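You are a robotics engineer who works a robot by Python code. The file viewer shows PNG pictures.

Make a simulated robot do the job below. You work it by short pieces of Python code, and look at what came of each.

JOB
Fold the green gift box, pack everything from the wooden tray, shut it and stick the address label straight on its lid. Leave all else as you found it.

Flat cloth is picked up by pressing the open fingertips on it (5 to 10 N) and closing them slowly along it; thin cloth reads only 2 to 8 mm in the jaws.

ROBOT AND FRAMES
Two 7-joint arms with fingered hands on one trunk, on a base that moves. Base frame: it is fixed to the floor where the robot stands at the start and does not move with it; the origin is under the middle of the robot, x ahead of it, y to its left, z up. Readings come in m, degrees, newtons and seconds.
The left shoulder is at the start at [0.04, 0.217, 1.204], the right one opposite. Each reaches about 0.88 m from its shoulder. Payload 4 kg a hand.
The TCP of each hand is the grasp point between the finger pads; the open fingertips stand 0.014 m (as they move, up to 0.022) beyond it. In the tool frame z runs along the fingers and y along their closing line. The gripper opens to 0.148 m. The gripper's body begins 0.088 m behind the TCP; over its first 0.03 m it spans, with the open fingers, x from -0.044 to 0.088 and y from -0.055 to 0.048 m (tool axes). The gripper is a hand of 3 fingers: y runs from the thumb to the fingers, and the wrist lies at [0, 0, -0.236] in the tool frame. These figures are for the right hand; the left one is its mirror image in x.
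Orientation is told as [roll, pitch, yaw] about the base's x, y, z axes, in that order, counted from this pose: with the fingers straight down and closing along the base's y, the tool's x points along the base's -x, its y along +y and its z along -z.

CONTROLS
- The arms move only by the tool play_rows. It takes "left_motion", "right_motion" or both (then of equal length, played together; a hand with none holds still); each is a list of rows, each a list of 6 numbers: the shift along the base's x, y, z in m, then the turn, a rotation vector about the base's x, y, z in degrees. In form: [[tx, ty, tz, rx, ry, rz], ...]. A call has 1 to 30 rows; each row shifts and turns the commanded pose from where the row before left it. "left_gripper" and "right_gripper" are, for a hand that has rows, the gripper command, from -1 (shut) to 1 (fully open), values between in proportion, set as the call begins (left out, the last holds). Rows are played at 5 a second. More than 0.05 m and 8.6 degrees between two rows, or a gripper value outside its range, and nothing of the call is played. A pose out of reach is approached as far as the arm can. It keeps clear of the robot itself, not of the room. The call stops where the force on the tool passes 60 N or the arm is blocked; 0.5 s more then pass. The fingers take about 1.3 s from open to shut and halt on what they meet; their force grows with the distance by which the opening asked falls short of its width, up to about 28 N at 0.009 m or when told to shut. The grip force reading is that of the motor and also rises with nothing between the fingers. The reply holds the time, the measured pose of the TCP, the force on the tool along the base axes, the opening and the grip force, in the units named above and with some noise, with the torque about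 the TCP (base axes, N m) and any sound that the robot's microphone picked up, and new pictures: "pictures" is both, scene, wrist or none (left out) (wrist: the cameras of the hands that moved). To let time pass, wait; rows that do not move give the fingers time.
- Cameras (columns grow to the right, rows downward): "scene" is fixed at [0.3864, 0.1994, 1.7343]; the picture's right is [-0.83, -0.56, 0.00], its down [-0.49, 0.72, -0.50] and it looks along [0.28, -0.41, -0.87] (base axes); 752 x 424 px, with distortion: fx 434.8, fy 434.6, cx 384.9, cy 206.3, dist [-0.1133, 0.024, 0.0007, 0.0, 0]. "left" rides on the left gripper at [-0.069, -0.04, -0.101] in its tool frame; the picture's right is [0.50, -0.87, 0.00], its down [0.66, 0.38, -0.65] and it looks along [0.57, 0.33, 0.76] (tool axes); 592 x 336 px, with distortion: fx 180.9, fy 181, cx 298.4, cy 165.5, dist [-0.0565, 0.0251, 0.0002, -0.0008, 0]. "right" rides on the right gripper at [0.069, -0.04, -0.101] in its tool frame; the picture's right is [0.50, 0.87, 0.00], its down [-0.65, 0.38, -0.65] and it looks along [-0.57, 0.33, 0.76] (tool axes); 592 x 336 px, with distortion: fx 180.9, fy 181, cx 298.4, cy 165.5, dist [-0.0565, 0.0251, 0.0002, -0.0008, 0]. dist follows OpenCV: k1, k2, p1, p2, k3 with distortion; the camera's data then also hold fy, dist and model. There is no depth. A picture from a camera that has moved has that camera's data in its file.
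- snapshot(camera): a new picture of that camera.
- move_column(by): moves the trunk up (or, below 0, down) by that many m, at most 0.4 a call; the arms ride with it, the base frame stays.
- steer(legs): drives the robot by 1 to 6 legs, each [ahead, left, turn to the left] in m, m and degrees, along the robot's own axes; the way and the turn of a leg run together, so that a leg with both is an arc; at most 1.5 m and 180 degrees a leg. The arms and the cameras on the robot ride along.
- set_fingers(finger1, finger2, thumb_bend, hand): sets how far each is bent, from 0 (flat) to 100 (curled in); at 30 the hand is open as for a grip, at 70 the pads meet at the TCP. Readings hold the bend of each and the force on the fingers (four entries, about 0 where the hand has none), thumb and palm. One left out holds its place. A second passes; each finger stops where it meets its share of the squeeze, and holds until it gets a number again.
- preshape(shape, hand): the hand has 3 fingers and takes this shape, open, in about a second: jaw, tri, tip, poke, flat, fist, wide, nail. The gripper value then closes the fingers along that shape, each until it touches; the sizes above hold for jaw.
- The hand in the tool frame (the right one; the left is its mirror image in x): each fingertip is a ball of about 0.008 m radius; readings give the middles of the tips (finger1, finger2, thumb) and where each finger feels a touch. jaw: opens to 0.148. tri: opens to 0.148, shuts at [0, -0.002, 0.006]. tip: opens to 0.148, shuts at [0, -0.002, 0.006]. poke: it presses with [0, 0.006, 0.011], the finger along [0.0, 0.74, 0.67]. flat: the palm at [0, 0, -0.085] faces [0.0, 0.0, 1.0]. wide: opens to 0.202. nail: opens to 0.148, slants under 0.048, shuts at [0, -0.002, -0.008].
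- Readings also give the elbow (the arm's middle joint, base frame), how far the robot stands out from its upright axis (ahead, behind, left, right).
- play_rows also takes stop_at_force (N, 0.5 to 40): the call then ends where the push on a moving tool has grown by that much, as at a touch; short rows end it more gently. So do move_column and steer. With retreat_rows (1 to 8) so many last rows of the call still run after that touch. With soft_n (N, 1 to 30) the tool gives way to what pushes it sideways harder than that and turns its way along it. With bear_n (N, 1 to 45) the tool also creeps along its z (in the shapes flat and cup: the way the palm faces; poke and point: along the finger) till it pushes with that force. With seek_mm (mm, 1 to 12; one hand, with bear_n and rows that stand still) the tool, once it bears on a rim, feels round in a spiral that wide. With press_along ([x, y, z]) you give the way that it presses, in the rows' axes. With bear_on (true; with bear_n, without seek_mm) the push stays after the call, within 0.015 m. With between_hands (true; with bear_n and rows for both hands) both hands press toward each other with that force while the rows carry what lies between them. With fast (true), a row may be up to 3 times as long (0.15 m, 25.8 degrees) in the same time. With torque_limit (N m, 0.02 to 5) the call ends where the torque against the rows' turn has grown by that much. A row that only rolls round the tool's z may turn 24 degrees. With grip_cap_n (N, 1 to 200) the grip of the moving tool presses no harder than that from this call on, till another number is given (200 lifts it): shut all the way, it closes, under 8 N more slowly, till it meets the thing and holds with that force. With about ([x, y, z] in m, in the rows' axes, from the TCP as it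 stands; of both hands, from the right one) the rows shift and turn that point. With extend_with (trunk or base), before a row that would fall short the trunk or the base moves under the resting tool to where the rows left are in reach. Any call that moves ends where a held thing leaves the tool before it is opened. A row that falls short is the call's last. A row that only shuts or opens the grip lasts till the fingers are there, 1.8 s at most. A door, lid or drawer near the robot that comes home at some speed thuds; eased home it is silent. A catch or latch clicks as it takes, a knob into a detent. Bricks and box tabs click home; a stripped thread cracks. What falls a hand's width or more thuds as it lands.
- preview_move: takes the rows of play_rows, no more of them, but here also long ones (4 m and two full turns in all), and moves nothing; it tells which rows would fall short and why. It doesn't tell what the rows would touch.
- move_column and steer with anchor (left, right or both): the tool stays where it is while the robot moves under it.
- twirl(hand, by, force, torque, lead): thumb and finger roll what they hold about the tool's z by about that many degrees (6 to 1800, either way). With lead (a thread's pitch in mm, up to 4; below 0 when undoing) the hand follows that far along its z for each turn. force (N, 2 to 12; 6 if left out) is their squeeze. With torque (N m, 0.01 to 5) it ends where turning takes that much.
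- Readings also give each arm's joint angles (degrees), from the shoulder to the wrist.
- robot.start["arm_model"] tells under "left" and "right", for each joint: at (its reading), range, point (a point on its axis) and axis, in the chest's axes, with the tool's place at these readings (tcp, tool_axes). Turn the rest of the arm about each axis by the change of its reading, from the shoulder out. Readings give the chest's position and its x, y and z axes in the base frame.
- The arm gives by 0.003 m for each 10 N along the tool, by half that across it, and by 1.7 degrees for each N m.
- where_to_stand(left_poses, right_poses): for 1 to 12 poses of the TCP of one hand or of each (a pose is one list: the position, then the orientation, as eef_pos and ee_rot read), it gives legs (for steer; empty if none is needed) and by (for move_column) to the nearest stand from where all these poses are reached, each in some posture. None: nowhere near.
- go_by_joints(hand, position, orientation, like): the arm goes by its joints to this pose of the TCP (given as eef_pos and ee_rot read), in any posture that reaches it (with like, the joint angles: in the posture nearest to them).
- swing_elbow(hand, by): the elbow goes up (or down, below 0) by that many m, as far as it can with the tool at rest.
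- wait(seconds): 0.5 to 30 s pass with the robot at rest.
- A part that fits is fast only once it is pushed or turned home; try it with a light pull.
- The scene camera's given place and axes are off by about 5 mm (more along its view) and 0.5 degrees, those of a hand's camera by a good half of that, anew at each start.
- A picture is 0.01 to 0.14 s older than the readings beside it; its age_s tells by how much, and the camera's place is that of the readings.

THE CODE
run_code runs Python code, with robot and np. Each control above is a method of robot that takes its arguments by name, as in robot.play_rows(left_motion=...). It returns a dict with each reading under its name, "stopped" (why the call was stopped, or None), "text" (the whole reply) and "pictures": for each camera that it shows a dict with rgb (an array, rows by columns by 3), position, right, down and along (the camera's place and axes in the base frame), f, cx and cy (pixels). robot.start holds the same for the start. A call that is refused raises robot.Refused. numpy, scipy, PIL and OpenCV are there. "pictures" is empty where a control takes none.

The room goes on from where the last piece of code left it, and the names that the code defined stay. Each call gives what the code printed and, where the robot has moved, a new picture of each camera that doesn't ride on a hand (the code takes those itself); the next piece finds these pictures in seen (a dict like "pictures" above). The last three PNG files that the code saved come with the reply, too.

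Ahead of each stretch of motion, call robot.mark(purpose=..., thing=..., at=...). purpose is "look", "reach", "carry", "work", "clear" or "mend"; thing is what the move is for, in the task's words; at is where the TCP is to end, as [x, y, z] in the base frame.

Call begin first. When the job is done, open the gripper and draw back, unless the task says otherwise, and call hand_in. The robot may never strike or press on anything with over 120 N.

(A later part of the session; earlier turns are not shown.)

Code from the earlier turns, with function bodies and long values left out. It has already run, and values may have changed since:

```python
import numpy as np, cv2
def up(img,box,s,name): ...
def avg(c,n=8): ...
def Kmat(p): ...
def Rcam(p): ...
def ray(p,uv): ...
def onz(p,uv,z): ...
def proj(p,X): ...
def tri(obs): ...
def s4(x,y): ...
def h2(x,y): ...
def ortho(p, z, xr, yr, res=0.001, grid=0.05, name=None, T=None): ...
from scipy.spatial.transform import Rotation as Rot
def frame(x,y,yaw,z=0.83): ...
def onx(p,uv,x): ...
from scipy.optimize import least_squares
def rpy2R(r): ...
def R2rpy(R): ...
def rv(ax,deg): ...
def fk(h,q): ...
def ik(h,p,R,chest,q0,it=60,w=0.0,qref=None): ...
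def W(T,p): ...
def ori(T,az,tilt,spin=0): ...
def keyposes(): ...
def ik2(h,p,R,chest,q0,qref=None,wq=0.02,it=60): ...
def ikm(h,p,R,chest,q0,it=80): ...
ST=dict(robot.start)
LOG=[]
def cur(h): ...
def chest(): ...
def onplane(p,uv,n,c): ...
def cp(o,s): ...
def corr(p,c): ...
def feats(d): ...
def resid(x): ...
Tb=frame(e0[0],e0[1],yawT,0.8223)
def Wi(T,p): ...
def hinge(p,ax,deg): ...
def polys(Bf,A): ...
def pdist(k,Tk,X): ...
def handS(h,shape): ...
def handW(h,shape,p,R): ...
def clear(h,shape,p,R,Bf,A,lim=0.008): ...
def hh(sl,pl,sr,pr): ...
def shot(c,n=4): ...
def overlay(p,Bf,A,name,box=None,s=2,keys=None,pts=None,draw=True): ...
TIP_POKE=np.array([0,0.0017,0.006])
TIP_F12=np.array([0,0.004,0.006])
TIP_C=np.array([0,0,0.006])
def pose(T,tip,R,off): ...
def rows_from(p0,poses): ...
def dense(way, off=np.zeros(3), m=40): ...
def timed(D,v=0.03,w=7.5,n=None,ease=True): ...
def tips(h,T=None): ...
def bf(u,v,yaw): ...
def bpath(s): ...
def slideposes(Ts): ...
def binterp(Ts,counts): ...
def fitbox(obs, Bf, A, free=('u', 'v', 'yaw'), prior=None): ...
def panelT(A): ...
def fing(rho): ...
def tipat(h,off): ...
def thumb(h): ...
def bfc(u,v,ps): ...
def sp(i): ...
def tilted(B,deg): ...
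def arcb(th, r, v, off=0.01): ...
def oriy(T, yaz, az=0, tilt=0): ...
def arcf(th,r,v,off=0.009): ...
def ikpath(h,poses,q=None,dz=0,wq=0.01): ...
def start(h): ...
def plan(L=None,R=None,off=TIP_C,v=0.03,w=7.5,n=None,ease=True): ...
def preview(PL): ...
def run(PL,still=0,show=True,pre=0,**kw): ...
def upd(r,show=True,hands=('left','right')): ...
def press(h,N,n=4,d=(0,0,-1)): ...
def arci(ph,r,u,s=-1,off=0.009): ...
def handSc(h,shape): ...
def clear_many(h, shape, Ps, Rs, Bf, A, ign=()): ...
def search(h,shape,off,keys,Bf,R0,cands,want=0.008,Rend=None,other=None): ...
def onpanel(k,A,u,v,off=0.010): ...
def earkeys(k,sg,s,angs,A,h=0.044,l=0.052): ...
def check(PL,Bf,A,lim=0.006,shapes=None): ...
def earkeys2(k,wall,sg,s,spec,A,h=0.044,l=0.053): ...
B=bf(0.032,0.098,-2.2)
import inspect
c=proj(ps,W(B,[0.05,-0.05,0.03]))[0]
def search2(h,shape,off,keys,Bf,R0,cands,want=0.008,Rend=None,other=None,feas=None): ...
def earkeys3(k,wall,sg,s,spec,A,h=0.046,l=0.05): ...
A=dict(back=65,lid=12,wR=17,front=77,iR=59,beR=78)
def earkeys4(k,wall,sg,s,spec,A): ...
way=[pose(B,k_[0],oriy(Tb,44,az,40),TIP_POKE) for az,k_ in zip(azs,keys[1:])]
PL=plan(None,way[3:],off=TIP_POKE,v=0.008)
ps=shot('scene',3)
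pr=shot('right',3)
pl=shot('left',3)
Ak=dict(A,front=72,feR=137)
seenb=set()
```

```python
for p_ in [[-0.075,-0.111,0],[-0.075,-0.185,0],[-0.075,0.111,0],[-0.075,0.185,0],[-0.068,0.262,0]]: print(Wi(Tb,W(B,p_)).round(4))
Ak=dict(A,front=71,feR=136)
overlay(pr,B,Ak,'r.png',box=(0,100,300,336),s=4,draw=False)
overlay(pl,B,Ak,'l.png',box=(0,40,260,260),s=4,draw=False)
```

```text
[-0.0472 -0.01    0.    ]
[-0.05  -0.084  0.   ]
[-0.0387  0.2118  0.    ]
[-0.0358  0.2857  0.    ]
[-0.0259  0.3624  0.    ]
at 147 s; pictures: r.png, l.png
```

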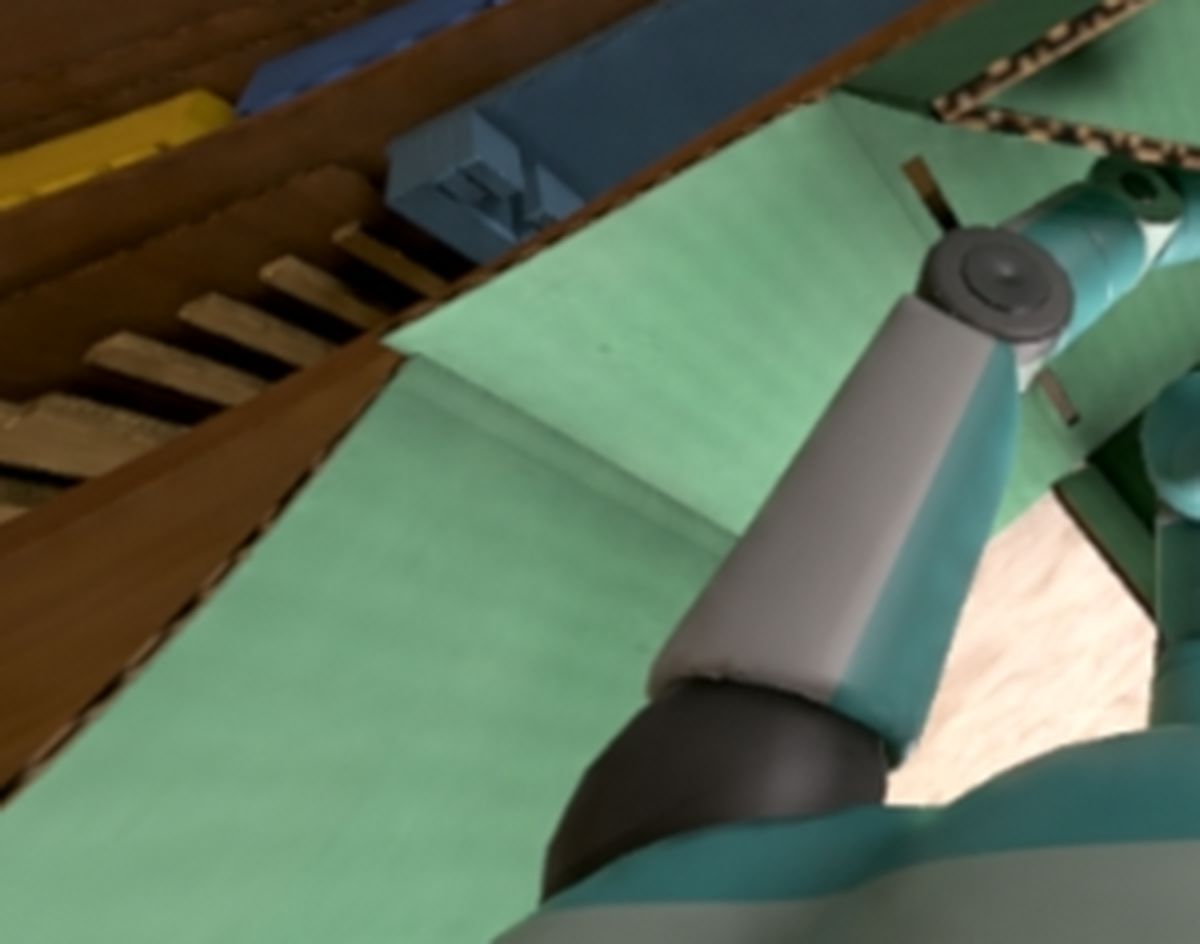

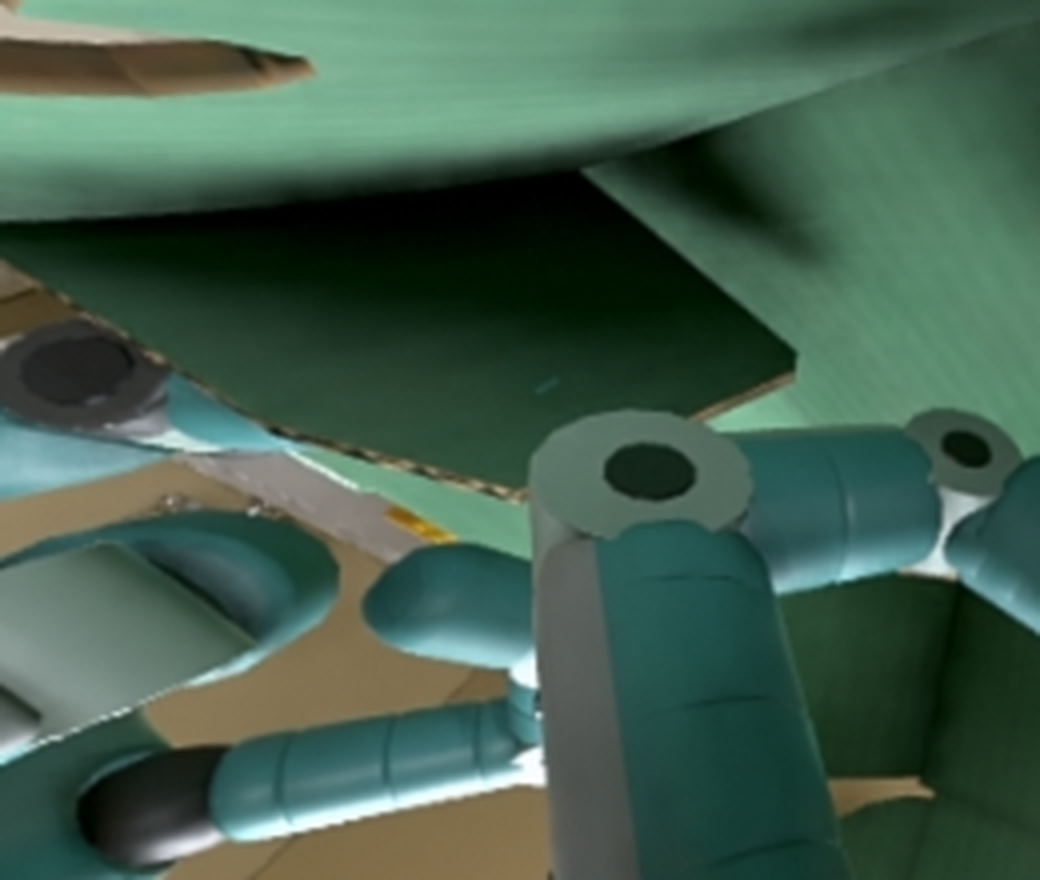

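```python
def Rside(s,tilt,lean=0,yaw=0,Bf=None):
    # s=-1 right wall, +1 left wall; thumb outside; tilt: wrist outward; lean: wrist toward robot; yaw: wrist swung toward robot about vertical
    Bf=B if Bf is None else Bf
    y=np.array([0,-s,0.]); z=np.array([0,0,-1.]); R=np.c_[np.cross(y,z),y,z]
    return Bf[:3,:3]@rv([0,0,1],s*yaw)@rv([0,1,0],-lean)@rv([1,0,0],-s*tilt)@R
def TH(r): return np.array([0,-r,0.006])
def onout(s,th,rad,u,off=0.010):
    n='L' if s>0 else 'R'; return onpanel('o'+n,{'o'+n:th},u,s*(0.1107+rad),off)
def rollpose(s,th,al,r,rho,u=-0.006,lean=0,gap=0.0,Bf=None):
    Bf=B if Bf is None else Bf
    n='L' if s>0 else 'R'; Ak={'o'+n:th,'i'+n:180-th-al}; Ti=np.linalg.inv(Bf@panelT(Ak)['i'+n])
    def mk(x): return pose(Bf,onout(s,th,x[0],u,0.010+gap),Rside(s,x[1],lean,0,Bf),TH(r))
    def f(x):
        p,R=mk(x); F=[W(Ti,p+R@np.array([sg*0.866*r,0.5*r,0.006])) for sg in (1,-1)]; q=max(F,key=lambda a:a[2])
        return [(q[2]+0.010)*1000,(abs(q[1])-0.1917-rho)*1000]
    o=least_squares(f,[0.045,40.],x_scale=[0.01,10],bounds=([0.011,-10],[0.068,80])); return mk(o.x),Ak,(round(o.x[0],3),round(o.x[1]),np.round(o.fun,1).tolist())
A.update(front=74,feR=76)
print('tool axes',(B[:3,:3].T@Rside(-1,60)).round(2))
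KR=[]
for th,rad,u,tilt,yaw in [(-9,0.060,-0.055,72,10),(0,0.060,-0.055,72,10),(15,0.060,-0.055,72,10),(30,0.060,-0.05,70,8),(45,0.059,-0.04,68,6),(60,0.057,-0.03,65,4),(73,0.055,-0.02,62,2),(85,0.053,-0.012,60,0)]:
    x=pose(B,onout(-1,th,rad,u),Rside(-1,tilt,0,yaw),TH(0.082)); KR.append(x)
    Ak=dict(A,oR=max(th,0),iR=55,beR=max(74,th),feR=max(76,th))
    print(th,clear('right',0.082,*x,B,Ak,0.012),hh('poke',cur('left'),0.082,x))
print(ikpath('right',KR))
for th,al,r,rho,lean in [(86,35,0.058,0.05,0),(88,15,0.048,0.045,0),(90,-15,0.043,0.043,4),(90,-45,0.034,0.04,8),(90,-68,0.024,0.043,10),(90,-82,0.016,0.045,10)]:
    x,Ak,inf=rollpose(-1,th,al,r,rho,lean=lean)
    for bw in (61,88):
        print(al,inf,bw,[c_ for c_ in clear('right',r,*x,B,dict(A,**Ak,back=bw,front=max(74,bw),beR=90,feR=90),0.010)],hh('poke',cur('left'),r,x))
    print('   left',[c_ for c_ in clear('left','poke',*cur('left'),B,dict(A,**Ak),0.02) if c_[1]=='iR'],ikpath('right',[x]))
```

```text
tool axes [[-1.   -0.   -0.  ]
 [ 0.    0.5   0.87]
 [ 0.    0.87 -0.5 ]]
-9 [(-3, 'iR', 'th2'), (-3, 'sR', 'th2'), (0, 'oR', 'th2'), (0, 'oR', 'th3'), (0, 'sR', 'th3'), (3, 'iR', 'th1'), (3, 'iR', 'th3'), (5, 'iR', 'palm'), (9, 'oR', 'thtip')] (117, 'f12', 'f1tip')
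0 [(-7, 'iR', 'th2'), (-7, 'iR', 'th3'), (-7, 'oR', 'th3'), (-7, 'sR', 'th3'), (-4, 'sR', 'th2'), (0, 'iR', 'th1'), (0, 'oR', 'thtip'), (3, 'oR', 'th2'), (8, 'sR', 'thtip'), (10, 'iR', 'palm')] (121, 'f12', 'f1tip')
15 [(-3, 'oR', 'th3'), (-3, 'sR', 'th3'), (-1, 'iR', 'th2'), (-1, 'iR', 'th3'), (0, 'oR', 'thtip'), (0, 'sR', 'th2'), (5, 'oR', 'th2'), (8, 'sR', 'thtip')] (127, 'f12', 'f1tip')
30 [(0, 'oR', 'th3'), (0, 'oR', 'thtip'), (0, 'sR', 'th3'), (4, 'iR', 'th3'), (5, 'iR', 'th2'), (5, 'sR', 'th2'), (8, 'oR', 'th2'), (8, 'sR', 'thtip')] (127, 'f12', 'f1tip')
45 [(0, 'oR', 'thtip'), (1, 'oR', 'th3'), (3, 'sR', 'th3'), (8, 'iR', 'th3'), (9, 'sR', 'thtip'), (10, 'iR', 'th2'), (10, 'sR', 'th2'), (11, 'oR', 'th2')] (122, 'f12', 'f1tip')
60 [(0, 'oR', 'thtip'), (3, 'oR', 'th3'), (7, 'sR', 'th3'), (10, 'sR', 'thtip'), (12, 'iR', 'th3')] (113, 'f12', 'f1tip')
73 [(0, 'oR', 'thtip'), (1, 'feR', 'thtip'), (4, 'oR', 'th3'), (6, 'feR', 'th3'), (9, 'sR', 'th3')] (102, 'f12', 'f1tip')
85 [(0, 'oR', 'thtip'), (2, 'feR', 'thtip'), (5, 'oR', 'th3'), (7, 'feR', 'th3')] (93, 'f11', 'f1tip')
[([-7, 24, -8, 105, 114, -78, -56], 0.0, 0, [-0.07, -0.27, 0.13]), ([-7, 25, -8, 106, 114, -79, -54], 0.0, 0, [-0.07, -0.27, 0.14]), ([-7, 25, -7, 109, 113, -79, -51], 0.0, 0, [-0.07, -0.27, 0.16]), ([-4, 25, -8, 112, 112, -84, -44], 0.0, 0, [-0.06, -0.26, 0.18]), ([0, 23, -8, 113, 111, -89, -38], 0.0, 0, [-0.04, -0.25, 0.2]), ([4, 21, -10, 113, 109, -94, -31], 0.0, 0, [-0.02, -0.23, 0.22]), ([8, 18, -11, 113, 107, -100, -26], 0.0, 0, [-0.01, -0.21, 0.23]), ([11, 16, -13, 111, 107, -104, -23], 0.0, 0, [0.01, -0.19, 0.24])]
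35 (np.float64(0.043), 58, [-0.0, 0.0]) 61 [(0, 'iR', 'f1tip'), (0, 'iR', 'f2tip'), (0, 'oR', 'thtip'), (5, 'oR', 'th3'), (6, 'iR', 'f13'), (6, 'iR', 'f23'), (7, 'feR', 'thtip')] (70, 'f12', 'f1tip')
35 (np.float64(0.043), 58, [-0.0, 0.0]) 88 [(0, 'iR', 'f1tip'), (0, 'iR', 'f2tip'), (0, 'oR', 'thtip'), (5, 'feR', 'thtip'), (5, 'oR', 'th3'), (6, 'iR', 'f13'), (6, 'iR', 'f23'), (6, 'wR', 'f21'), (8, 'wR', 'f22'), (9, 'wR', 'palm'), (10, 'beR', 'thtip')] (70, 'f12', 'f1tip')
   left [] [([10, 15, -11, 106, 105, -106, -28], 0.0, 0, [0.01, -0.2, 0.22])]
15 (np.float64(0.052), 42, [0.0, -0.0]) 61 [(0, 'iR', 'f1tip'), (0, 'iR', 'f2tip'), (0, 'oR', 'thtip'), (4, 'oR', 'th3'), (6, 'iR', 'f13'), (6, 'iR', 'f23'), (8, 'feR', 'thtip')] (54, 'f12', 'f1tip')
15 (np.float64(0.052), 42, [0.0, -0.0]) 88 [(0, 'iR', 'f1tip'), (0, 'iR', 'f2tip'), (0, 'oR', 'thtip'), (4, 'feR', 'thtip'), (4, 'oR', 'th3'), (5, 'wR', 'palm'), (6, 'iR', 'f13'), (6, 'iR', 'f23'), (8, 'feR', 'th3'), (9, 'beR', 'thtip')] (54, 'f12', 'f1tip')
   left [] [([15, 14, -19, 112, 96, -118, -9], 0.0, 0, [0.02, -0.15, 0.26])]
-15 (np.float64(0.051), 25, [0.0, 0.0]) 61 [(0, 'iR', 'f1tip'), (0, 'oR', 'thtip'), (3, 'oR', 'th3'), (5, 'iR', 'f13'), (5, 'iR', 'f2tip'), (6, 'feR', 'thtip'), (9, 'feR', 'th3'), (10, 'iR', 'f23')] (41, 'f12', 'f1tip')
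-15 (np.float64(0.051), 25, [0.0, 0.0]) 88 [(0, 'iR', 'f1tip'), (0, 'oR', 'thtip'), (2, 'feR', 'thtip'), (3, 'oR', 'th3'), (5, 'feR', 'th3'), (5, 'iR', 'f13'), (5, 'iR', 'f2tip'), (8, 'beR', 'thtip'), (10, 'iR', 'f23')] (41, 'f12', 'f1tip')
   left [] [([21, 13, -33, 115, 87, -128, 7], 0.0, 0, [0.0, -0.08, 0.29])]
-45 (np.float64(0.049), 11, [0.0, -0.0]) 61 [(0, 'iR', 'f1tip'), (0, 'oR', 'thtip'), (2, 'oR', 'th3'), (3, 'iR', 'f13'), (6, 'feR', 'thtip'), (6, 'iR', 'f2tip'), (8, 'feR', 'th3'), (8, 'sR', 'th3'), (9, 'iR', 'f23'), (9, 'oR', 'th2'), (9, 'sR', 'th2')] (51, 'f12', 'f13')
-45 (np.float64(0.049), 11, [0.0, -0.0]) 88 [(0, 'iR', 'f1tip'), (0, 'oR', 'thtip'), (2, 'feR', 'thtip'), (2, 'oR', 'th3'), (3, 'iR', 'f13'), (4, 'feR', 'th3'), (6, 'iR', 'f2tip'), (8, 'beR', 'thtip'), (8, 'sR', 'th3'), (9, 'iR', 'f23'), (9, 'oR', 'th2'), (9, 'sR', 'th2'), (10, 'beR', 'th3')] (51, 'f12', 'f13')
   left [] [([26, 13, -46, 115, 83, -137, 22], 0.0, 0, [-0.01, -0.03, 0.29])]
-68 (np.float64(0.042), 0, [3.9, -1.6]) 61 [(-4, 'iR', 'f1tip'), (-1, 'iR', 'f13'), (-1, 'iR', 'f2tip'), (0, 'oR', 'thtip'), (1, 'iR', 'f23'), (1, 'oR', 'th3'), (5, 'feR', 'thtip'), (6, 'feR', 'th3'), (6, 'oR', 'th2'), (7, 'iR', 'f12'), (7, 'sR', 'th2'), (9, 'sR', 'th3')] (54, 'f12', 'f12')
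-68 (np.float64(0.042), 0, [3.9, -1.6]) 88 [(-4, 'iR', 'f1tip'), (-1, 'iR', 'f13'), (-1, 'iR', 'f2tip'), (0, 'oR', 'thtip'), (1, 'iR', 'f23'), (1, 'oR', 'th3'), (2, 'feR', 'thtip'), (3, 'feR', 'th3'), (6, 'oR', 'th2'), (7, 'beR', 'thtip'), (7, 'iR', 'f12'), (7, 'sR', 'th2'), (9, 'beR', 'th3'), (9, 'sR', 'th3'), (10, 'feR', 'th2')] (54, 'f12', 'f12')
   left [] [([28, 10, -52, 112, 85, -151, 34], 0.0, 0, [-0.02, 0.0, 0.28])]
-82 (np.float64(0.034), 0, [7.0, -1.0]) 61 [(-7, 'iR', 'f1tip'), (-6, 'iR', 'f13'), (-6, 'iR', 'f2tip'), (-5, 'iR', 'f23'), (0, 'iR', 'f12'), (0, 'oR', 'thtip'), (1, 'iR', 'f22'), (1, 'oR', 'th3'), (3, 'feR', 'thtip'), (4, 'feR', 'f1tip'), (5, 'feR', 'f13'), (5, 'feR', 'th3'), (5, 'sR', 'f22'), (6, 'beR', 'f2tip'), (6, 'oR', 'f13'), (6, 'oR', 'f1tip'), (6, 'oR', 'f23'), (6, 'oR', 'f2tip'), (7, 'beR', 'f23'), (7, 'feR', 'f12'), (7, 'sR', 'f12'), (8, 'oR', 'th2'), (9, 'oR', 'f12'), (9, 'oR', 'f22'), (10, 'iR', 'f11'), (10, 'sR', 'f11')] (63, 'f12', 'f12')
-82 (np.float64(0.034), 0, [7.0, -1.0]) 88 [(-7, 'iR', 'f1tip'), (-6, 'iR', 'f13'), (-6, 'iR', 'f2tip'), (-5, 'iR', 'f23'), (0, 'iR', 'f12'), (0, 'oR', 'thtip'), (1, 'iR', 'f22'), (1, 'oR', 'th3'), (2, 'feR', 'thtip'), (3, 'feR', 'th3'), (4, 'beR', 'f2tip'), (4, 'feR', 'f1tip'), (5, 'beR', 'f23'), (5, 'feR', 'f13'), (5, 'sR', 'f22'), (6, 'oR', 'f13'), (6, 'oR', 'f1tip'), (6, 'oR', 'f23'), (6, 'oR', 'f2tip'), (7, 'beR', 'thtip'), (7, 'feR', 'f12'), (7, 'sR', 'f12'), (8, 'beR', 'f22'), (8, 'oR', 'th2'), (9, 'beR', 'th3'), (9, 'oR', 'f12'), (9, 'oR', 'f22'), (10, 'feR', 'f2tip'), (10, 'iR', 'f11'), (10, 'sR', 'f11')] (63, 'f12', 'f12')
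   left [] [([23, 7, -45, 111, 80, -153, 27], 0.0, 0, [-0.02, -0.0, 0.27])]
at 147 s; pictures: none, as the robot has not moved
```

```python
Rh=Rside(-1,72,0,10); R0=cur('right')[1]
mid=lambda a,b,t:Rot.from_rotvec(t*Rot.from_matrix(b@a.T).as_rotvec()).as_matrix()@a
tr=[pose(B,(-0.035,-0.098,0.055),R0,TIP_POKE),pose(B,(-0.030,-0.135,0.062),R0,TIP_POKE),pose(B,(-0.042,-0.19,0.088),mid(R0,Rh,0.45),TIP_POKE),pose(B,(-0.06,-0.258,0.08),Rh,TIP_POKE)]
PL=plan(None,tr,off=TIP_POKE,v=0.022)
check(PL,B,dict(A,iR=57),0.008); preview(PL)
print('open',clear('right',0.082,*tr[-1],B,A,0.03))
hk=[pose(B,(-0.06,-0.235,-0.024),Rh,TH(0.082)),pose(B,(-0.056,-0.185,-0.024),Rh,TH(0.082)),pose(B,(-0.055,-0.171,-0.018),Rh,TH(0.082))]
for x in hk: print(clear('right',0.082,*x,B,A,0.015))
print(ikpath('right',tr+hk))
```

```text
right 0 [(-10, 'feR', 'th2'), (5, 'feR', 'f23'), (5, 'feR', 'f2tip'), (7, 'feR', 'th3')]
right 1 [(-9, 'feR', 'th3'), (-2, 'feR', 'th2'), (5, 'feR', 'f2tip'), (6, 'feR', 'f23')]
right 2 [(-9, 'feR', 'thtip'), (-3, 'feR', 'th3')]
hands (60, 'f12', 'f13')
every row is in reach
open []
[]
[(11, 'oR', 'th3'), (11, 'sR', 'th3'), (12, 'iR', 'th2'), (12, 'iR', 'th3'), (13, 'sR', 'th2'), (14, 'oR', 'thtip'), (14, 'sR', 'thtip')]
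[(-2, 'iR', 'th2'), (-2, 'sR', 'th2'), (0, 'oR', 'th3'), (0, 'sR', 'th3'), (1, 'iR', 'th3'), (2, 'oR', 'th2'), (5, 'iR', 'th1'), (8, 'iR', 'palm'), (8, 'oR', 'thtip'), (13, 'sR', 'thtip')]
[([4, 11, -15, 120, 83, -115, 26], 0.0, 0, [-0.04, -0.15, 0.24]), ([4, 15, -11, 121, 89, -117, 26], 0.0, 0, [-0.04, -0.19, 0.25]), ([-5, 27, -2, 120, 101, -94, -9], 0.0, 0, [-0.07, -0.28, 0.23]), ([-12, 33, 4, 101, 131, -90, -58], 0.0, 0, [-0.09, -0.38, 0.15]), ([-10, 28, -1, 100, 124, -86, -60], 0.0, 0, [-0.08, -0.33, 0.13]), ([-8, 24, -5, 103, 116, -82, -57], 0.0, 0, [-0.07, -0.28, 0.13]), ([-7, 23, -6, 105, 114, -81, -55], 0.0, 0, [-0.07, -0.27, 0.13])]
at 147 s; pictures: scene
```

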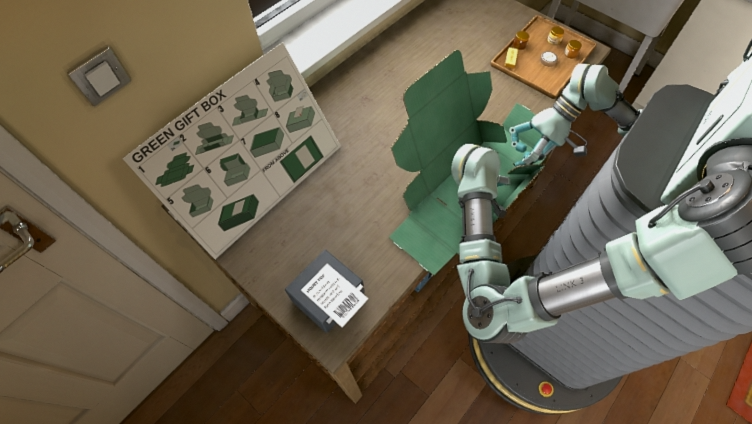

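```python
robot.mark(purpose='work',thing='front right ear of the green gift box',at=cur('right')[0].tolist())
upd(robot.wait(seconds=2.5),False)
robot.mark(purpose='reach',thing='right side wall of the green gift box',at=hk[-1][0].tolist())
r=run(PL)
r=upd(robot.preshape(shape='jaw',hand='right'))
print(ST['right_fingertips'],ST['right_bend'])
ps=shot('scene',3); pr=shot('right',3); pl=shot('left',3)
overlay(ps,B,A,'s.png',box=(int(c[0]-130),int(c[1]-110),int(c[0]+130),int(c[1]+110)),s=4)
overlay(pr,B,A,'r.png',s=2)
overlay(pl,B,A,'l.png',s=2)
```

```text
t 152.5 stopped: None
  left tbl [0.0309 0.1141 0.0107] F [-4.7, 3.7, 22.1] gap 0.0001 ff [0.0, 0.1, 0.0, 0.0, 23.0, 0.1] q [ 25  30 -48 108  80 -93  -2]
  right tbl [-0.0384 -0.1623  0.0797] F [0.1, 0.3, -1.1] gap 0.0 ff [0.0, 0.1, 0.0, 0.1, 0.1, 0.1] q [ -10   21   16  102  131 -110  -46]
  > left_touch: [-, -, [-0.0001, -0.0005, 0.0132]]
   err right [ 0.7  1.3 -0.6] [0.3 0.1 0.2]
t 153.4 stopped: None
  left tbl [0.031  0.1135 0.0105] F [-3.7, 1.8, 23.0] gap 0.0001 ff [0.0, 0.0, 0.1, 0.0, 23.1, 0.0] q [ 25  30 -48 108  80 -93  -2]
  right tbl [-0.0382 -0.1624  0.0796] F [-1.0, 0.0, 0.5] gap 0.1466 ff [0.0, 0.0, 0.0, 0.0, 0.0, 0.1] q [ -10   21   16  102  131 -110  -46]
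  > left_touch: [-, -, [-0.0002, -0.0027, 0.0115]]
[[0.0694, 0.0402, 0.0073], [-0.0697, 0.0397, 0.0055], [0.0001, -0.0802, 0.0061]] [31.0, 31.0, 30.0]
at 153 s; pictures: scene, s.png, r.png, l.png
```

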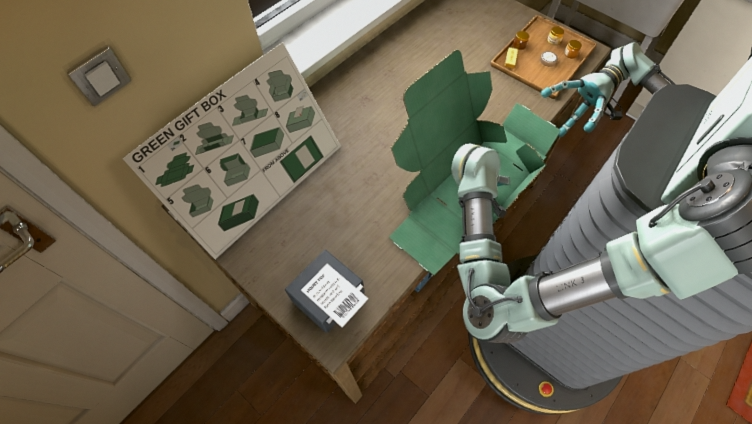

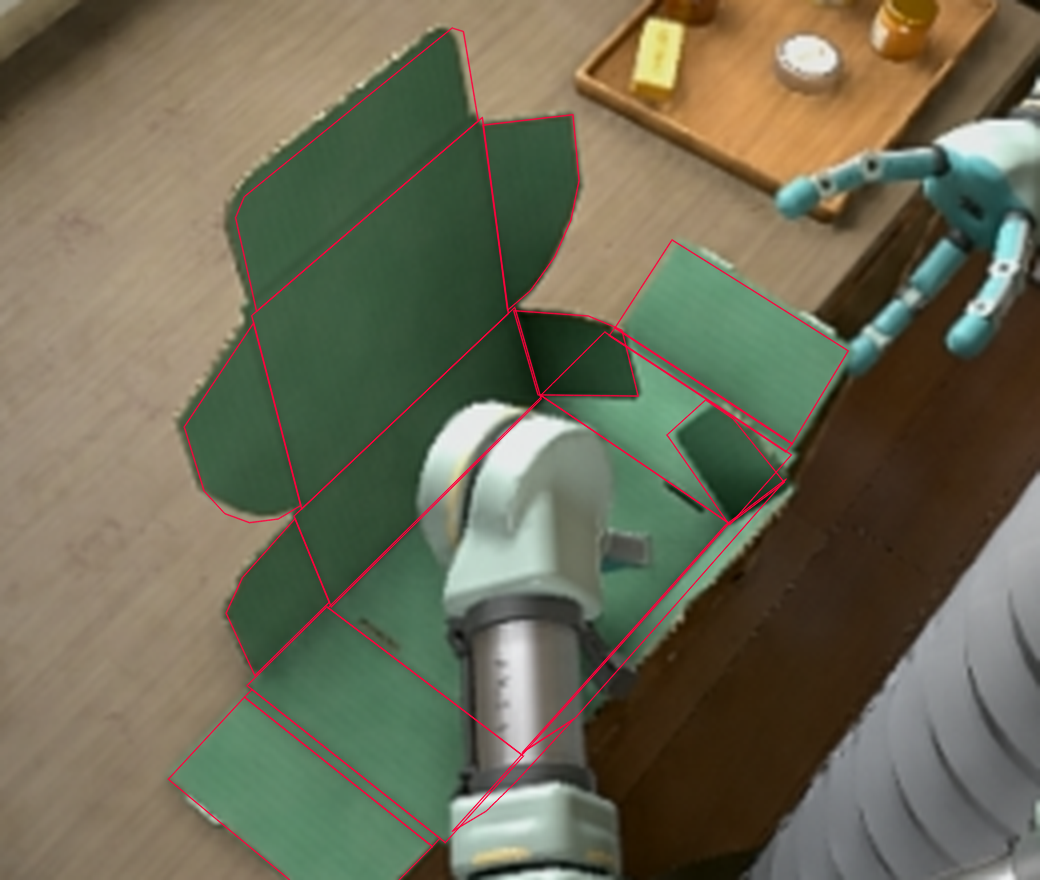

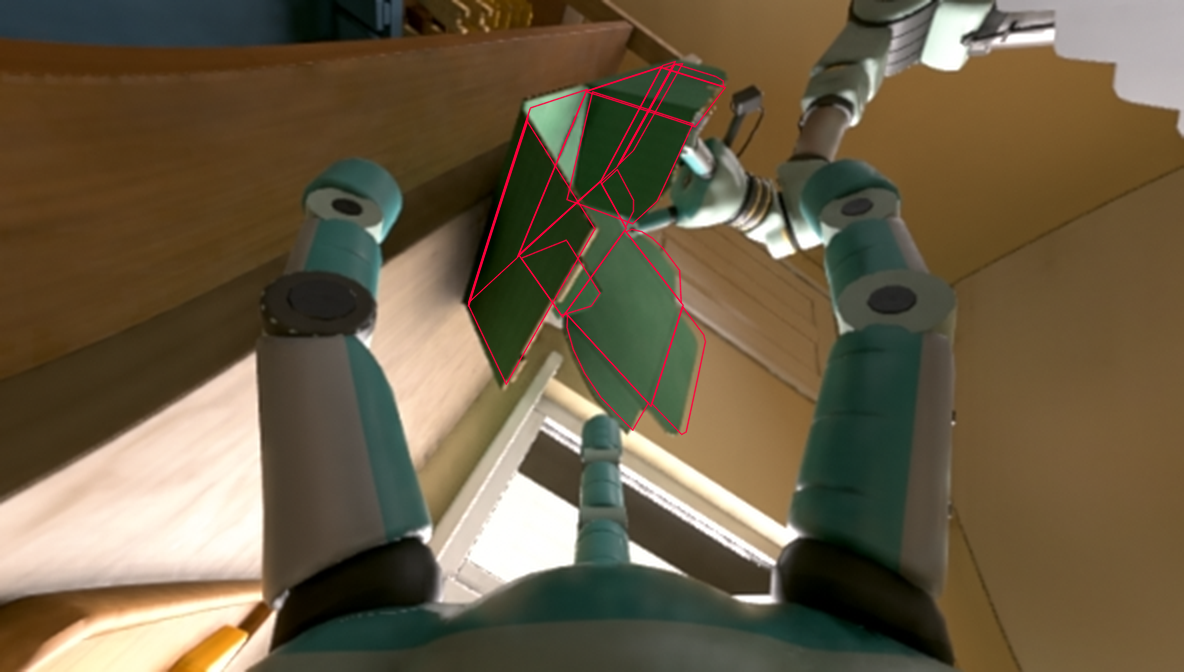

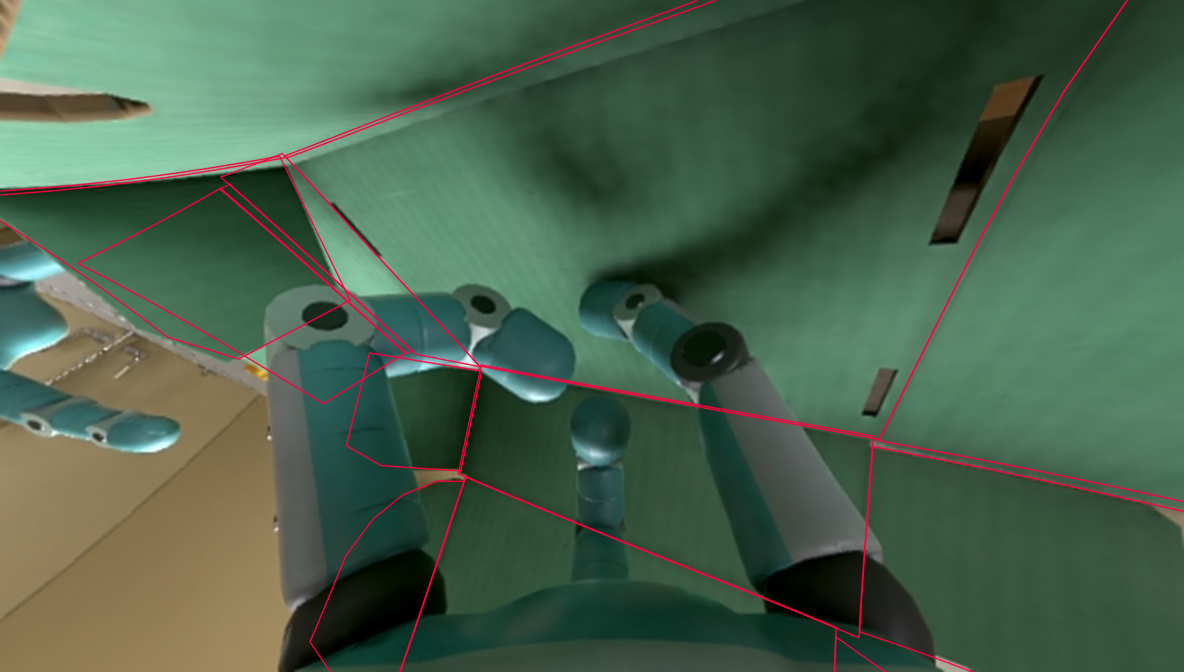

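```python
A.update(front=70,feR=73)
PL=plan(None,hk[:2],off=TH(0.082),v=0.02)
check(PL,B,A,0.008,{'right':0.082})
r=run(PL,show=False)
KR2=[hk[2]]+KR[1:]
KR2[1]=pose(B,(-0.055,-0.170,-0.008),Rh,TH(0.082))
PL=plan(None,KR2,off=TH(0.082),v=0.008,w=4)
robot.mark(purpose='work',thing='right side wall of the green gift box',at=KR2[-1][0].tolist())
r=run(PL,stop_at_force=14,still=0)
ps=shot('scene',3); pr=shot('right',3); pl=shot('left',3)
Ak=dict(A,oR=85,beR=88,feR=86)
overlay(ps,B,Ak,'s.png',box=(int(c[0]-130),int(c[1]-110),int(c[0]+130),int(c[1]+110)),s=4)
overlay(pr,B,Ak,'r.png',s=2)
overlay(pl,B,Ak,'l.png',s=2)
```

```text
hands (131, 'f12', 'f1tip')
t 161.2 stopped: None
  left tbl [0.0316 0.1129 0.0104] F [-3.4, 1.2, 22.6] gap 0.0001 ff [0.0, 0.1, 0.1, 0.1, 22.4, 0.0] q [ 25  30 -48 108  80 -93  -2]
  right tbl [0.0146 0.0082 0.1261] F [-2.7, -2.6, -0.3] gap 0.1474 ff [0.0, 0.0, 0.1, 0.0, 3.0, 0.0] q [  10   12   -9  113  107 -112  -19]
  > left_touch: [-, -, [0.0007, -0.0019, 0.0119]]
  > right_touch: [-, -, [0.0, -0.0795, 0.0111]]
   err right [-2.  -1.9  1. ] [-0.3  0.4 -0.4]
at 161 s; pictures: scene, s.png, r.png, l.png
```

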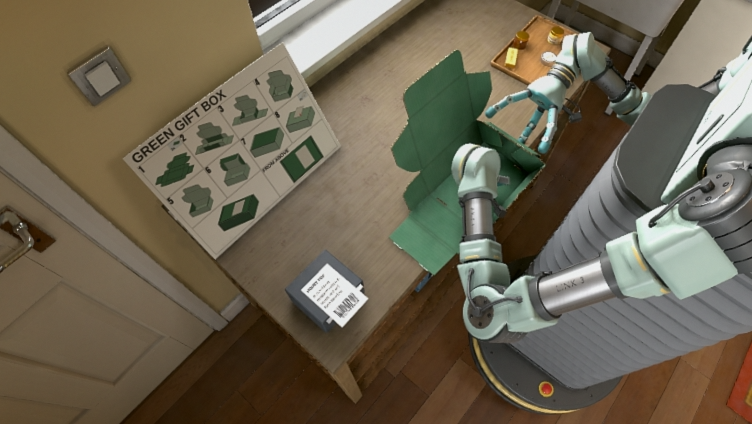

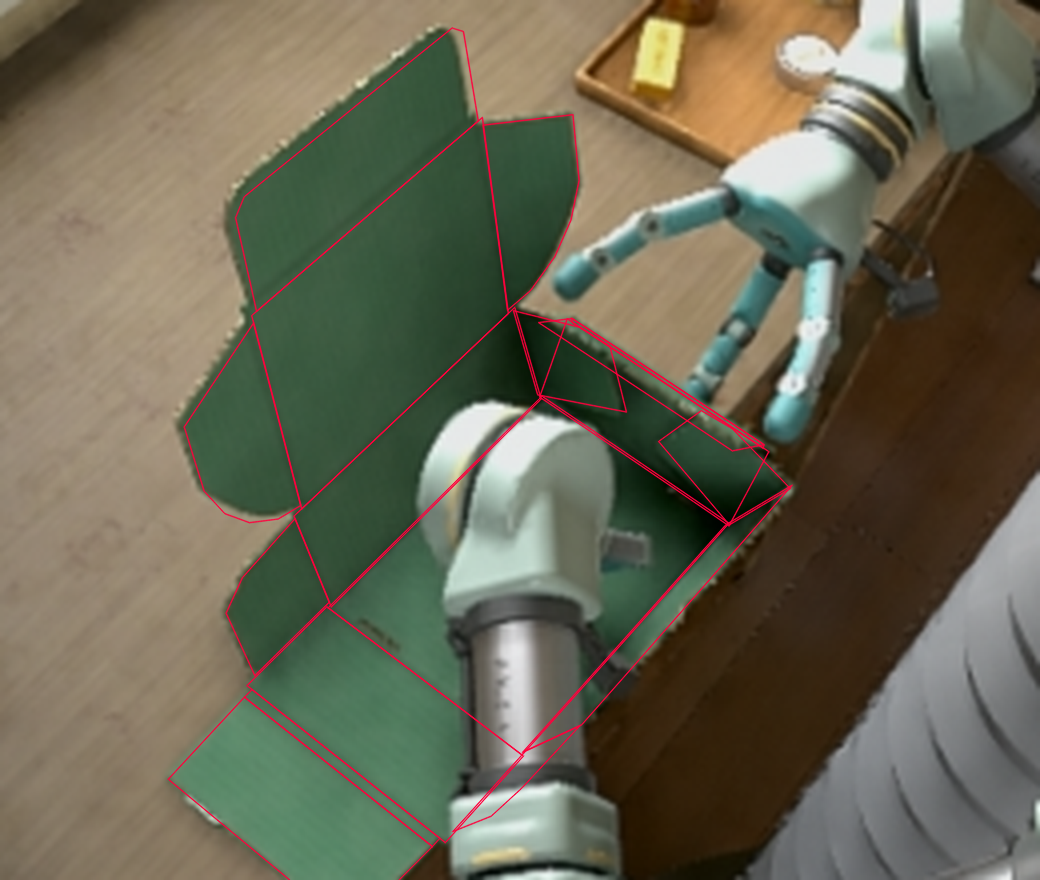

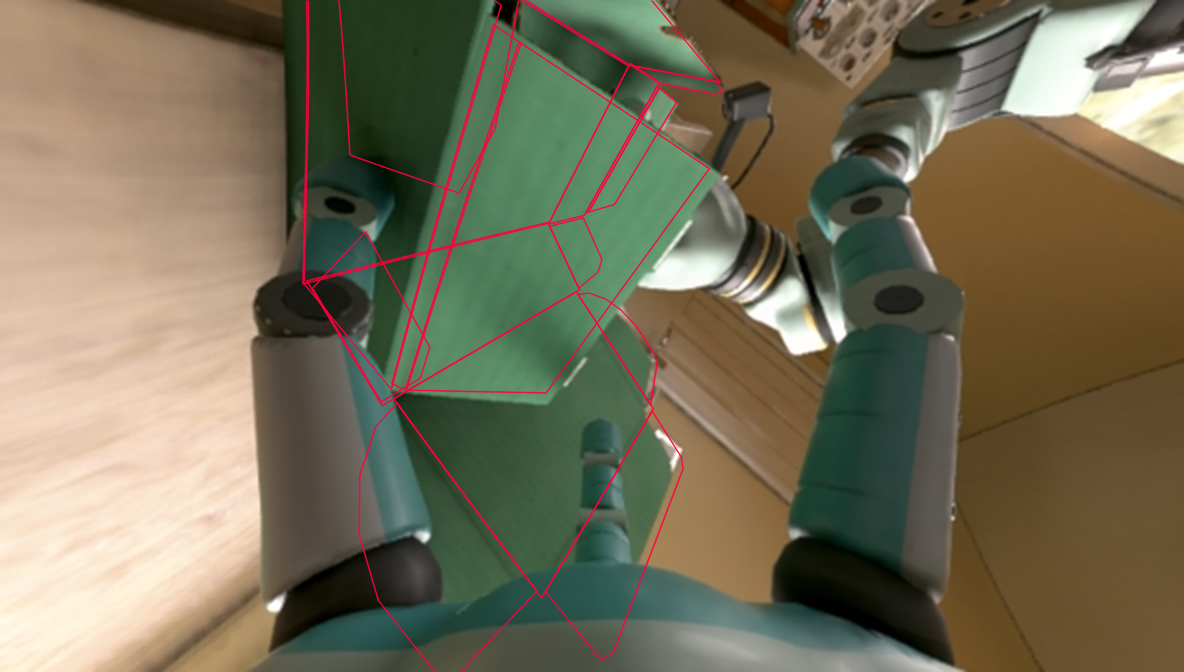

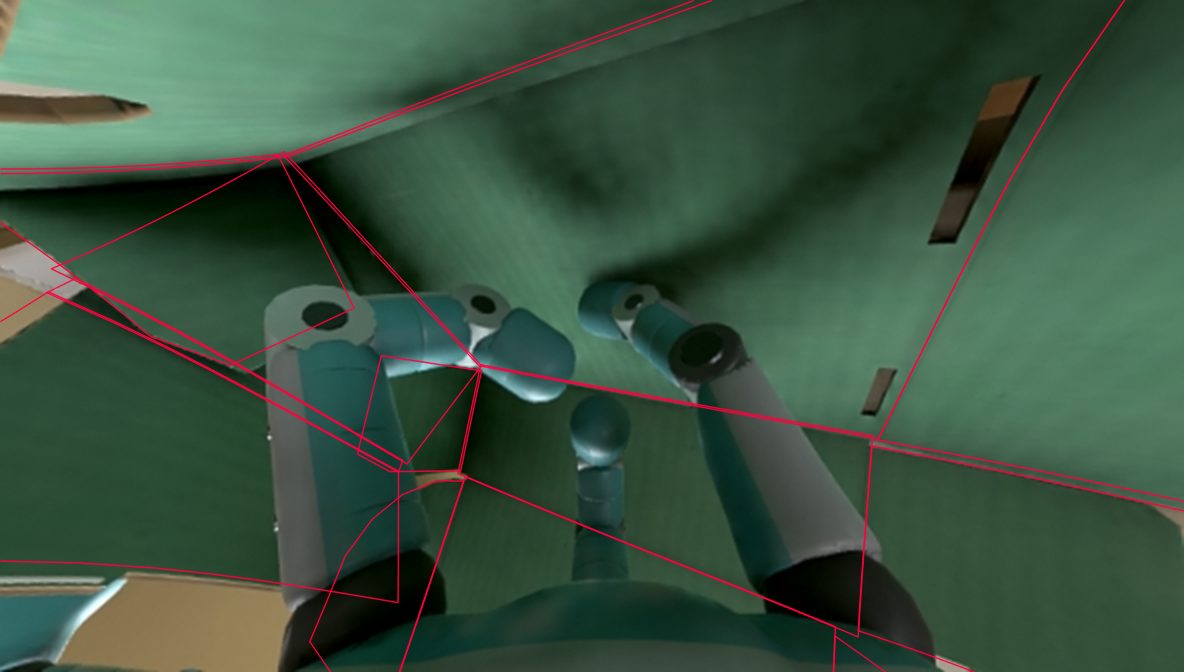

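```python
obs=[(pr,h2(550,404),'iR',(0.068,-0.2618)),(pr,h2(718,178),'iR',(-0.068,-0.2618)),(pr,h2(497,22),'iR',(-0.071,-0.1917)),(pl,h2(92,288),'iR',(-0.071,-0.1917))]
_,Ak=fitbox(obs,B,dict(A,oR=83,iR=57,beR=88,feR=86),free=('oR','iR'))
print(tips('right',B))
def gv(r): return (r-0.008)/0.037-1
KS=[]
for th,al,r_,rho,lean in [(85,35,0.066,0.062,0),(87,30,0.055,0.05,0),(88,12,0.047,0.045,1),(90,-15,0.043,0.043,4),(90,-45,0.035,0.04,8),(90,-68,0.028,0.043,10),(90,-88,0.018,0.045,10)]:
    x,Aq,inf=rollpose(-1,th,al,r_,rho,lean=lean); KS.append((x,r_,Aq,al)); print(al,r_,inf,Wi(B,x[0]).round(4),round(gv(r_),2))
```

```text
{'oR': (82.2, 0.6), 'iR': (52.4, 0.9)} res [ 2.7 -2.7  1.  -0.5 -3.8 -0.8 -4.1 -5.7]
[[-0.0847 -0.0637  0.1583]
 [ 0.0577 -0.0648  0.1579]
 [-0.0141 -0.1269  0.0516]]
35 0.066 (np.float64(0.041), 56, [-0.0, -0.0]) [-0.006  -0.0918  0.0978] 0.57
30 0.055 (np.float64(0.048), 53, [0.0, 0.0]) [-0.006  -0.0938  0.0936] 0.27
12 0.047 (np.float64(0.054), 39, [-0.0, 0.0]) [-0.0066 -0.0888  0.0872] 0.05
-15 0.043 (np.float64(0.051), 25, [0.0, 0.0]) [-0.0077 -0.0833  0.0738] -0.05
-45 0.035 (np.float64(0.043), 18, [0.0, 0.0]) [-0.0083 -0.0881  0.0585] -0.27
-68 0.028 (np.float64(0.031), 17, [-0.0, -0.0]) [-0.0084 -0.0945  0.0438] -0.46
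-88 0.018 (np.float64(0.027), 11, [0.0, 0.0]) [-0.0076 -0.1032  0.0353] -0.73
at 161 s; pictures: none, as the robot has not moved
```

```python
robot.mark(purpose='work',thing='right inner wall of the green gift box',at=KS[-1][0][0].tolist())
x1=pose(B,onout(-1,83,0.051,-0.009),Rside(-1,57),TH(0.068))
def step(x,r_,n=2,still=0,h='right',**kw):
    PL=plan(**{('R' if h=='right' else 'L'):[x]},v=0.012,w=7,n=n,ease=False)
    r=run(PL,show=False,still=still,**{h+'_gripper':float(np.clip(gv(r_),-1,1))},**kw)
    print('t',r['time_s'],r['stopped'],'gap',r[h+'_finger_gap'],'ff',r[h+'_finger forces'],'F',(B[:3,:3].T@np.array(r[h+'_wrist_force'])).round(1),'tips',tips(h,B).tolist(),[l for l in r['text'].split('\n') if 'click' in l or 'sound' in l or 'leant' in l]); return r
r=step(x1,0.068)
r=step(KS[1][0],0.055)
ps=shot('scene',3); pr=shot('right',3); pl=shot('left',3)
Ak=dict(A,**KS[1][2],beR=90,feR=88)
overlay(ps,B,Ak,'s.png',box=(int(c[0]-130),int(c[1]-110),int(c[0]+130),int(c[1]+110)),s=4,draw=False)
overlay(pr,B,Ak,'r.png',s=2,keys=['oR','iR'])
overlay(pl,B,Ak,'l.png',s=2,draw=False)
```

```text
t 162.3 None gap 0.1324 ff [0.9, 1.9, 0.0, 0.1, 4.7, 0.1] F [-1.3 -3.1  0.6] tips [[-0.0665, -0.069, 0.1319], [0.0492, -0.0683, 0.1332], [-0.0087, -0.1309, 0.0415]] []
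t 163.4 None gap 0.1263 ff [0.7, 2.0, 0.1, 0.0, 4.9, 0.1] F [-2.5 -3.7  3.6] tips [[-0.0633, -0.0667, 0.1178], [0.0488, -0.0663, 0.1191], [-0.0058, -0.1348, 0.0316]] []
at 163 s; pictures: scene, s.png, r.png, l.png
```

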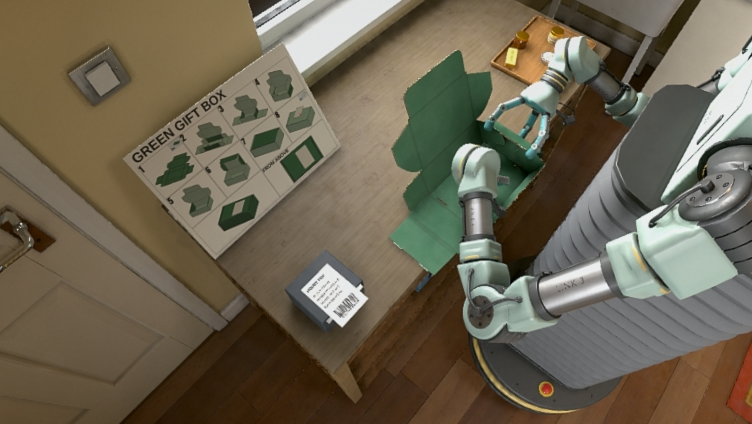

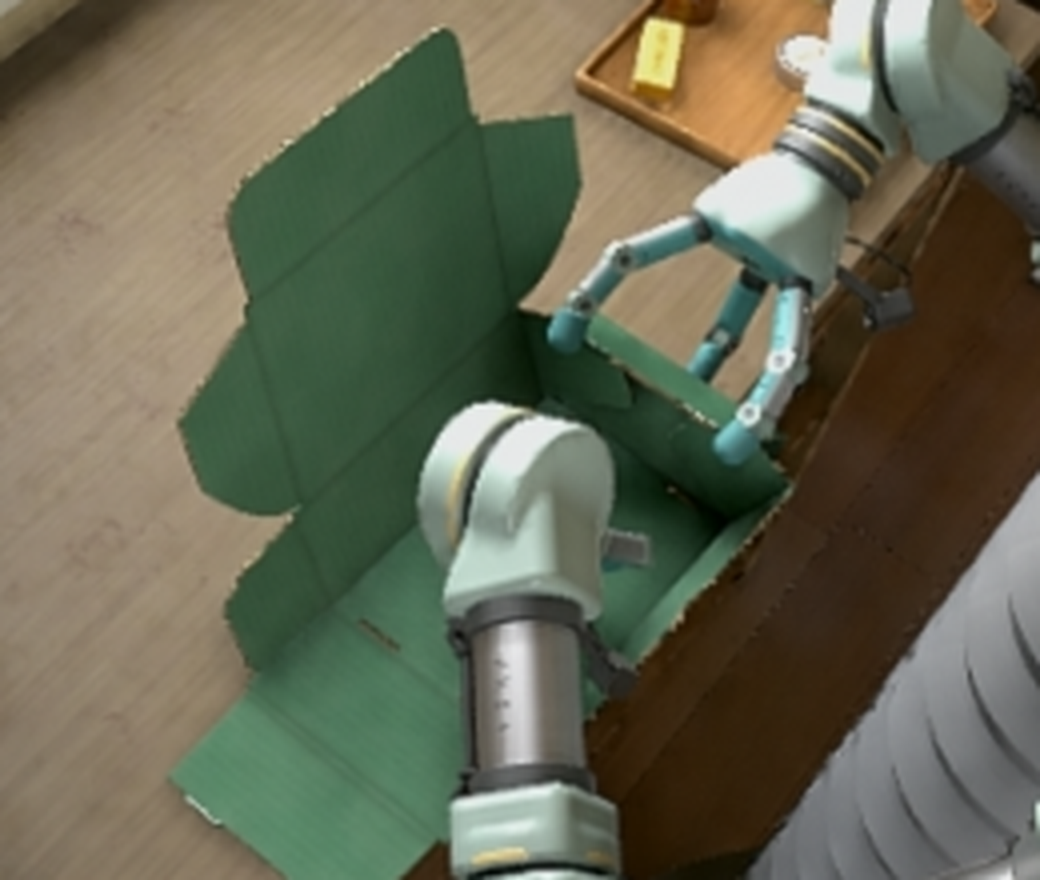

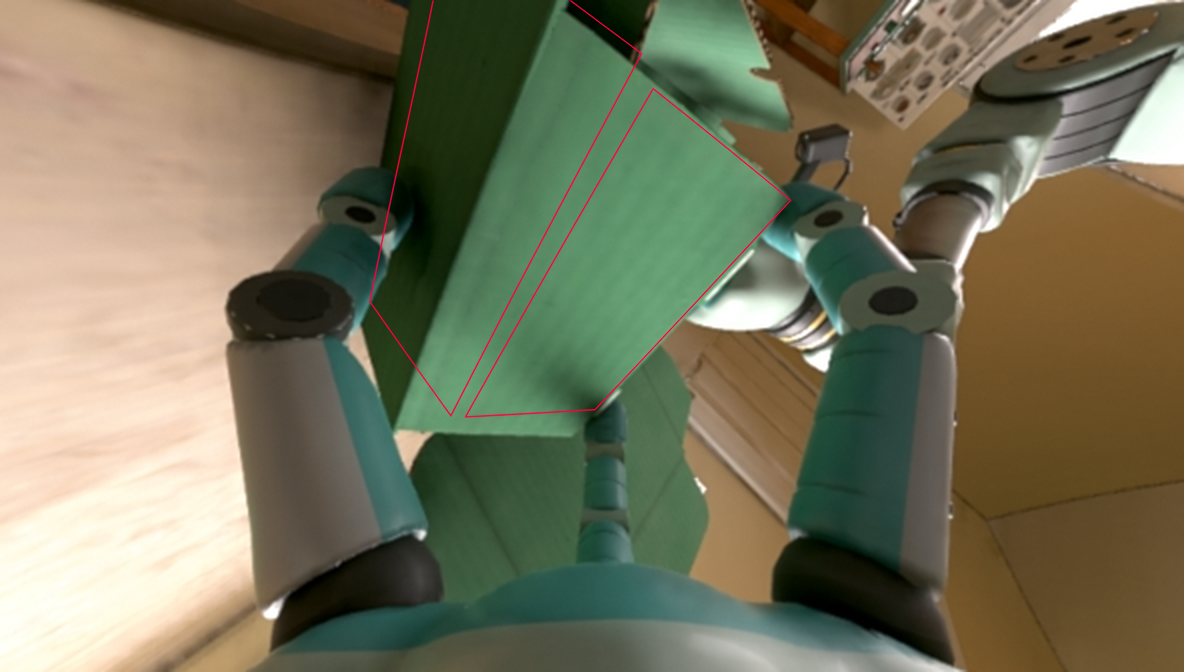

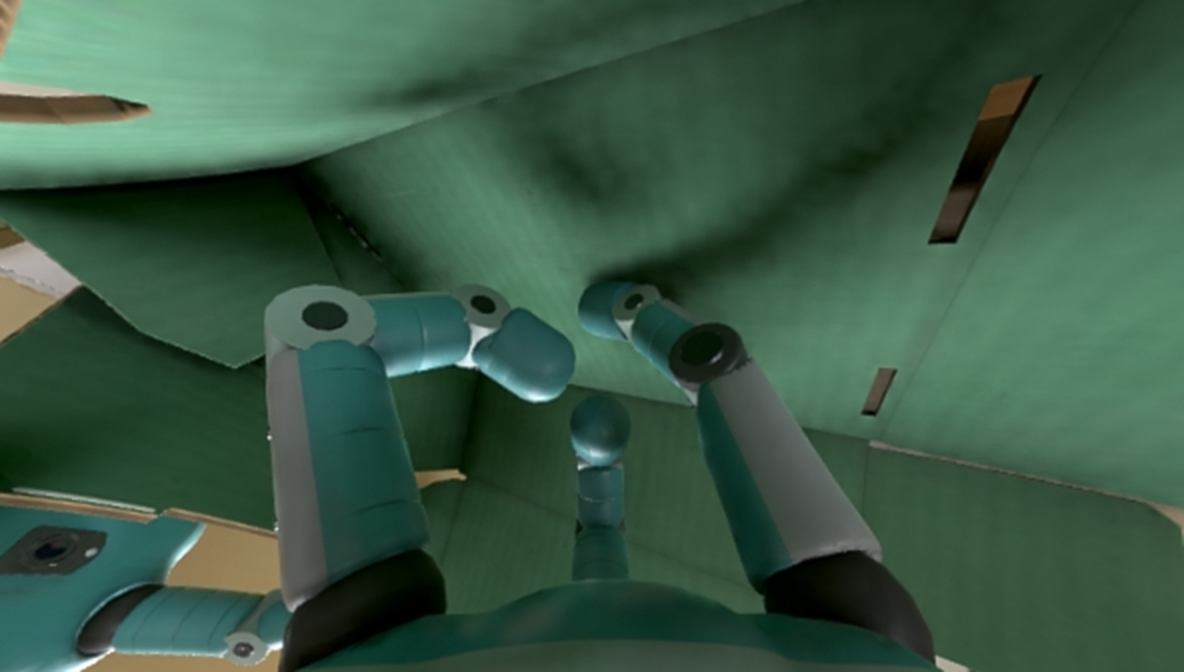

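```python
for r_ in LOG[-2:]: print(r_['time_s'],r_['right_fingertips'],r_['right_bend'],r_['right_grasp_force'],r_.get('right_touch'))
q=robot.snapshot(camera='right'); print([k for k in q.keys()]); print(q['text'][:1200])
```

```text
162.3 [[0.0571, 0.0332, 0.0084], [-0.0586, 0.0343, 0.0076], [-0.0003, -0.0765, 0.0058]] [39.0, 38.0, 33.0] 4.9 [[0.0572, 0.0259, 0.0045], [-0.059, 0.0291, 0.0031], [-0.0005, -0.0729, 0.0111]]
163.4 [[0.0574, 0.0344, 0.0073], [-0.0547, 0.0349, 0.007], [0.0007, -0.0759, 0.006]] [39.0, 39.0, 35.0] 5.2 [[0.0582, 0.0264, 0.0003], [-0.0577, 0.0286, 0.0017], [-0.0005, -0.0713, 0.0098]]
['stopped', 'text', 'taken', 'pictures']
taken
at 163 s; pictures: none, as the robot has not moved
```

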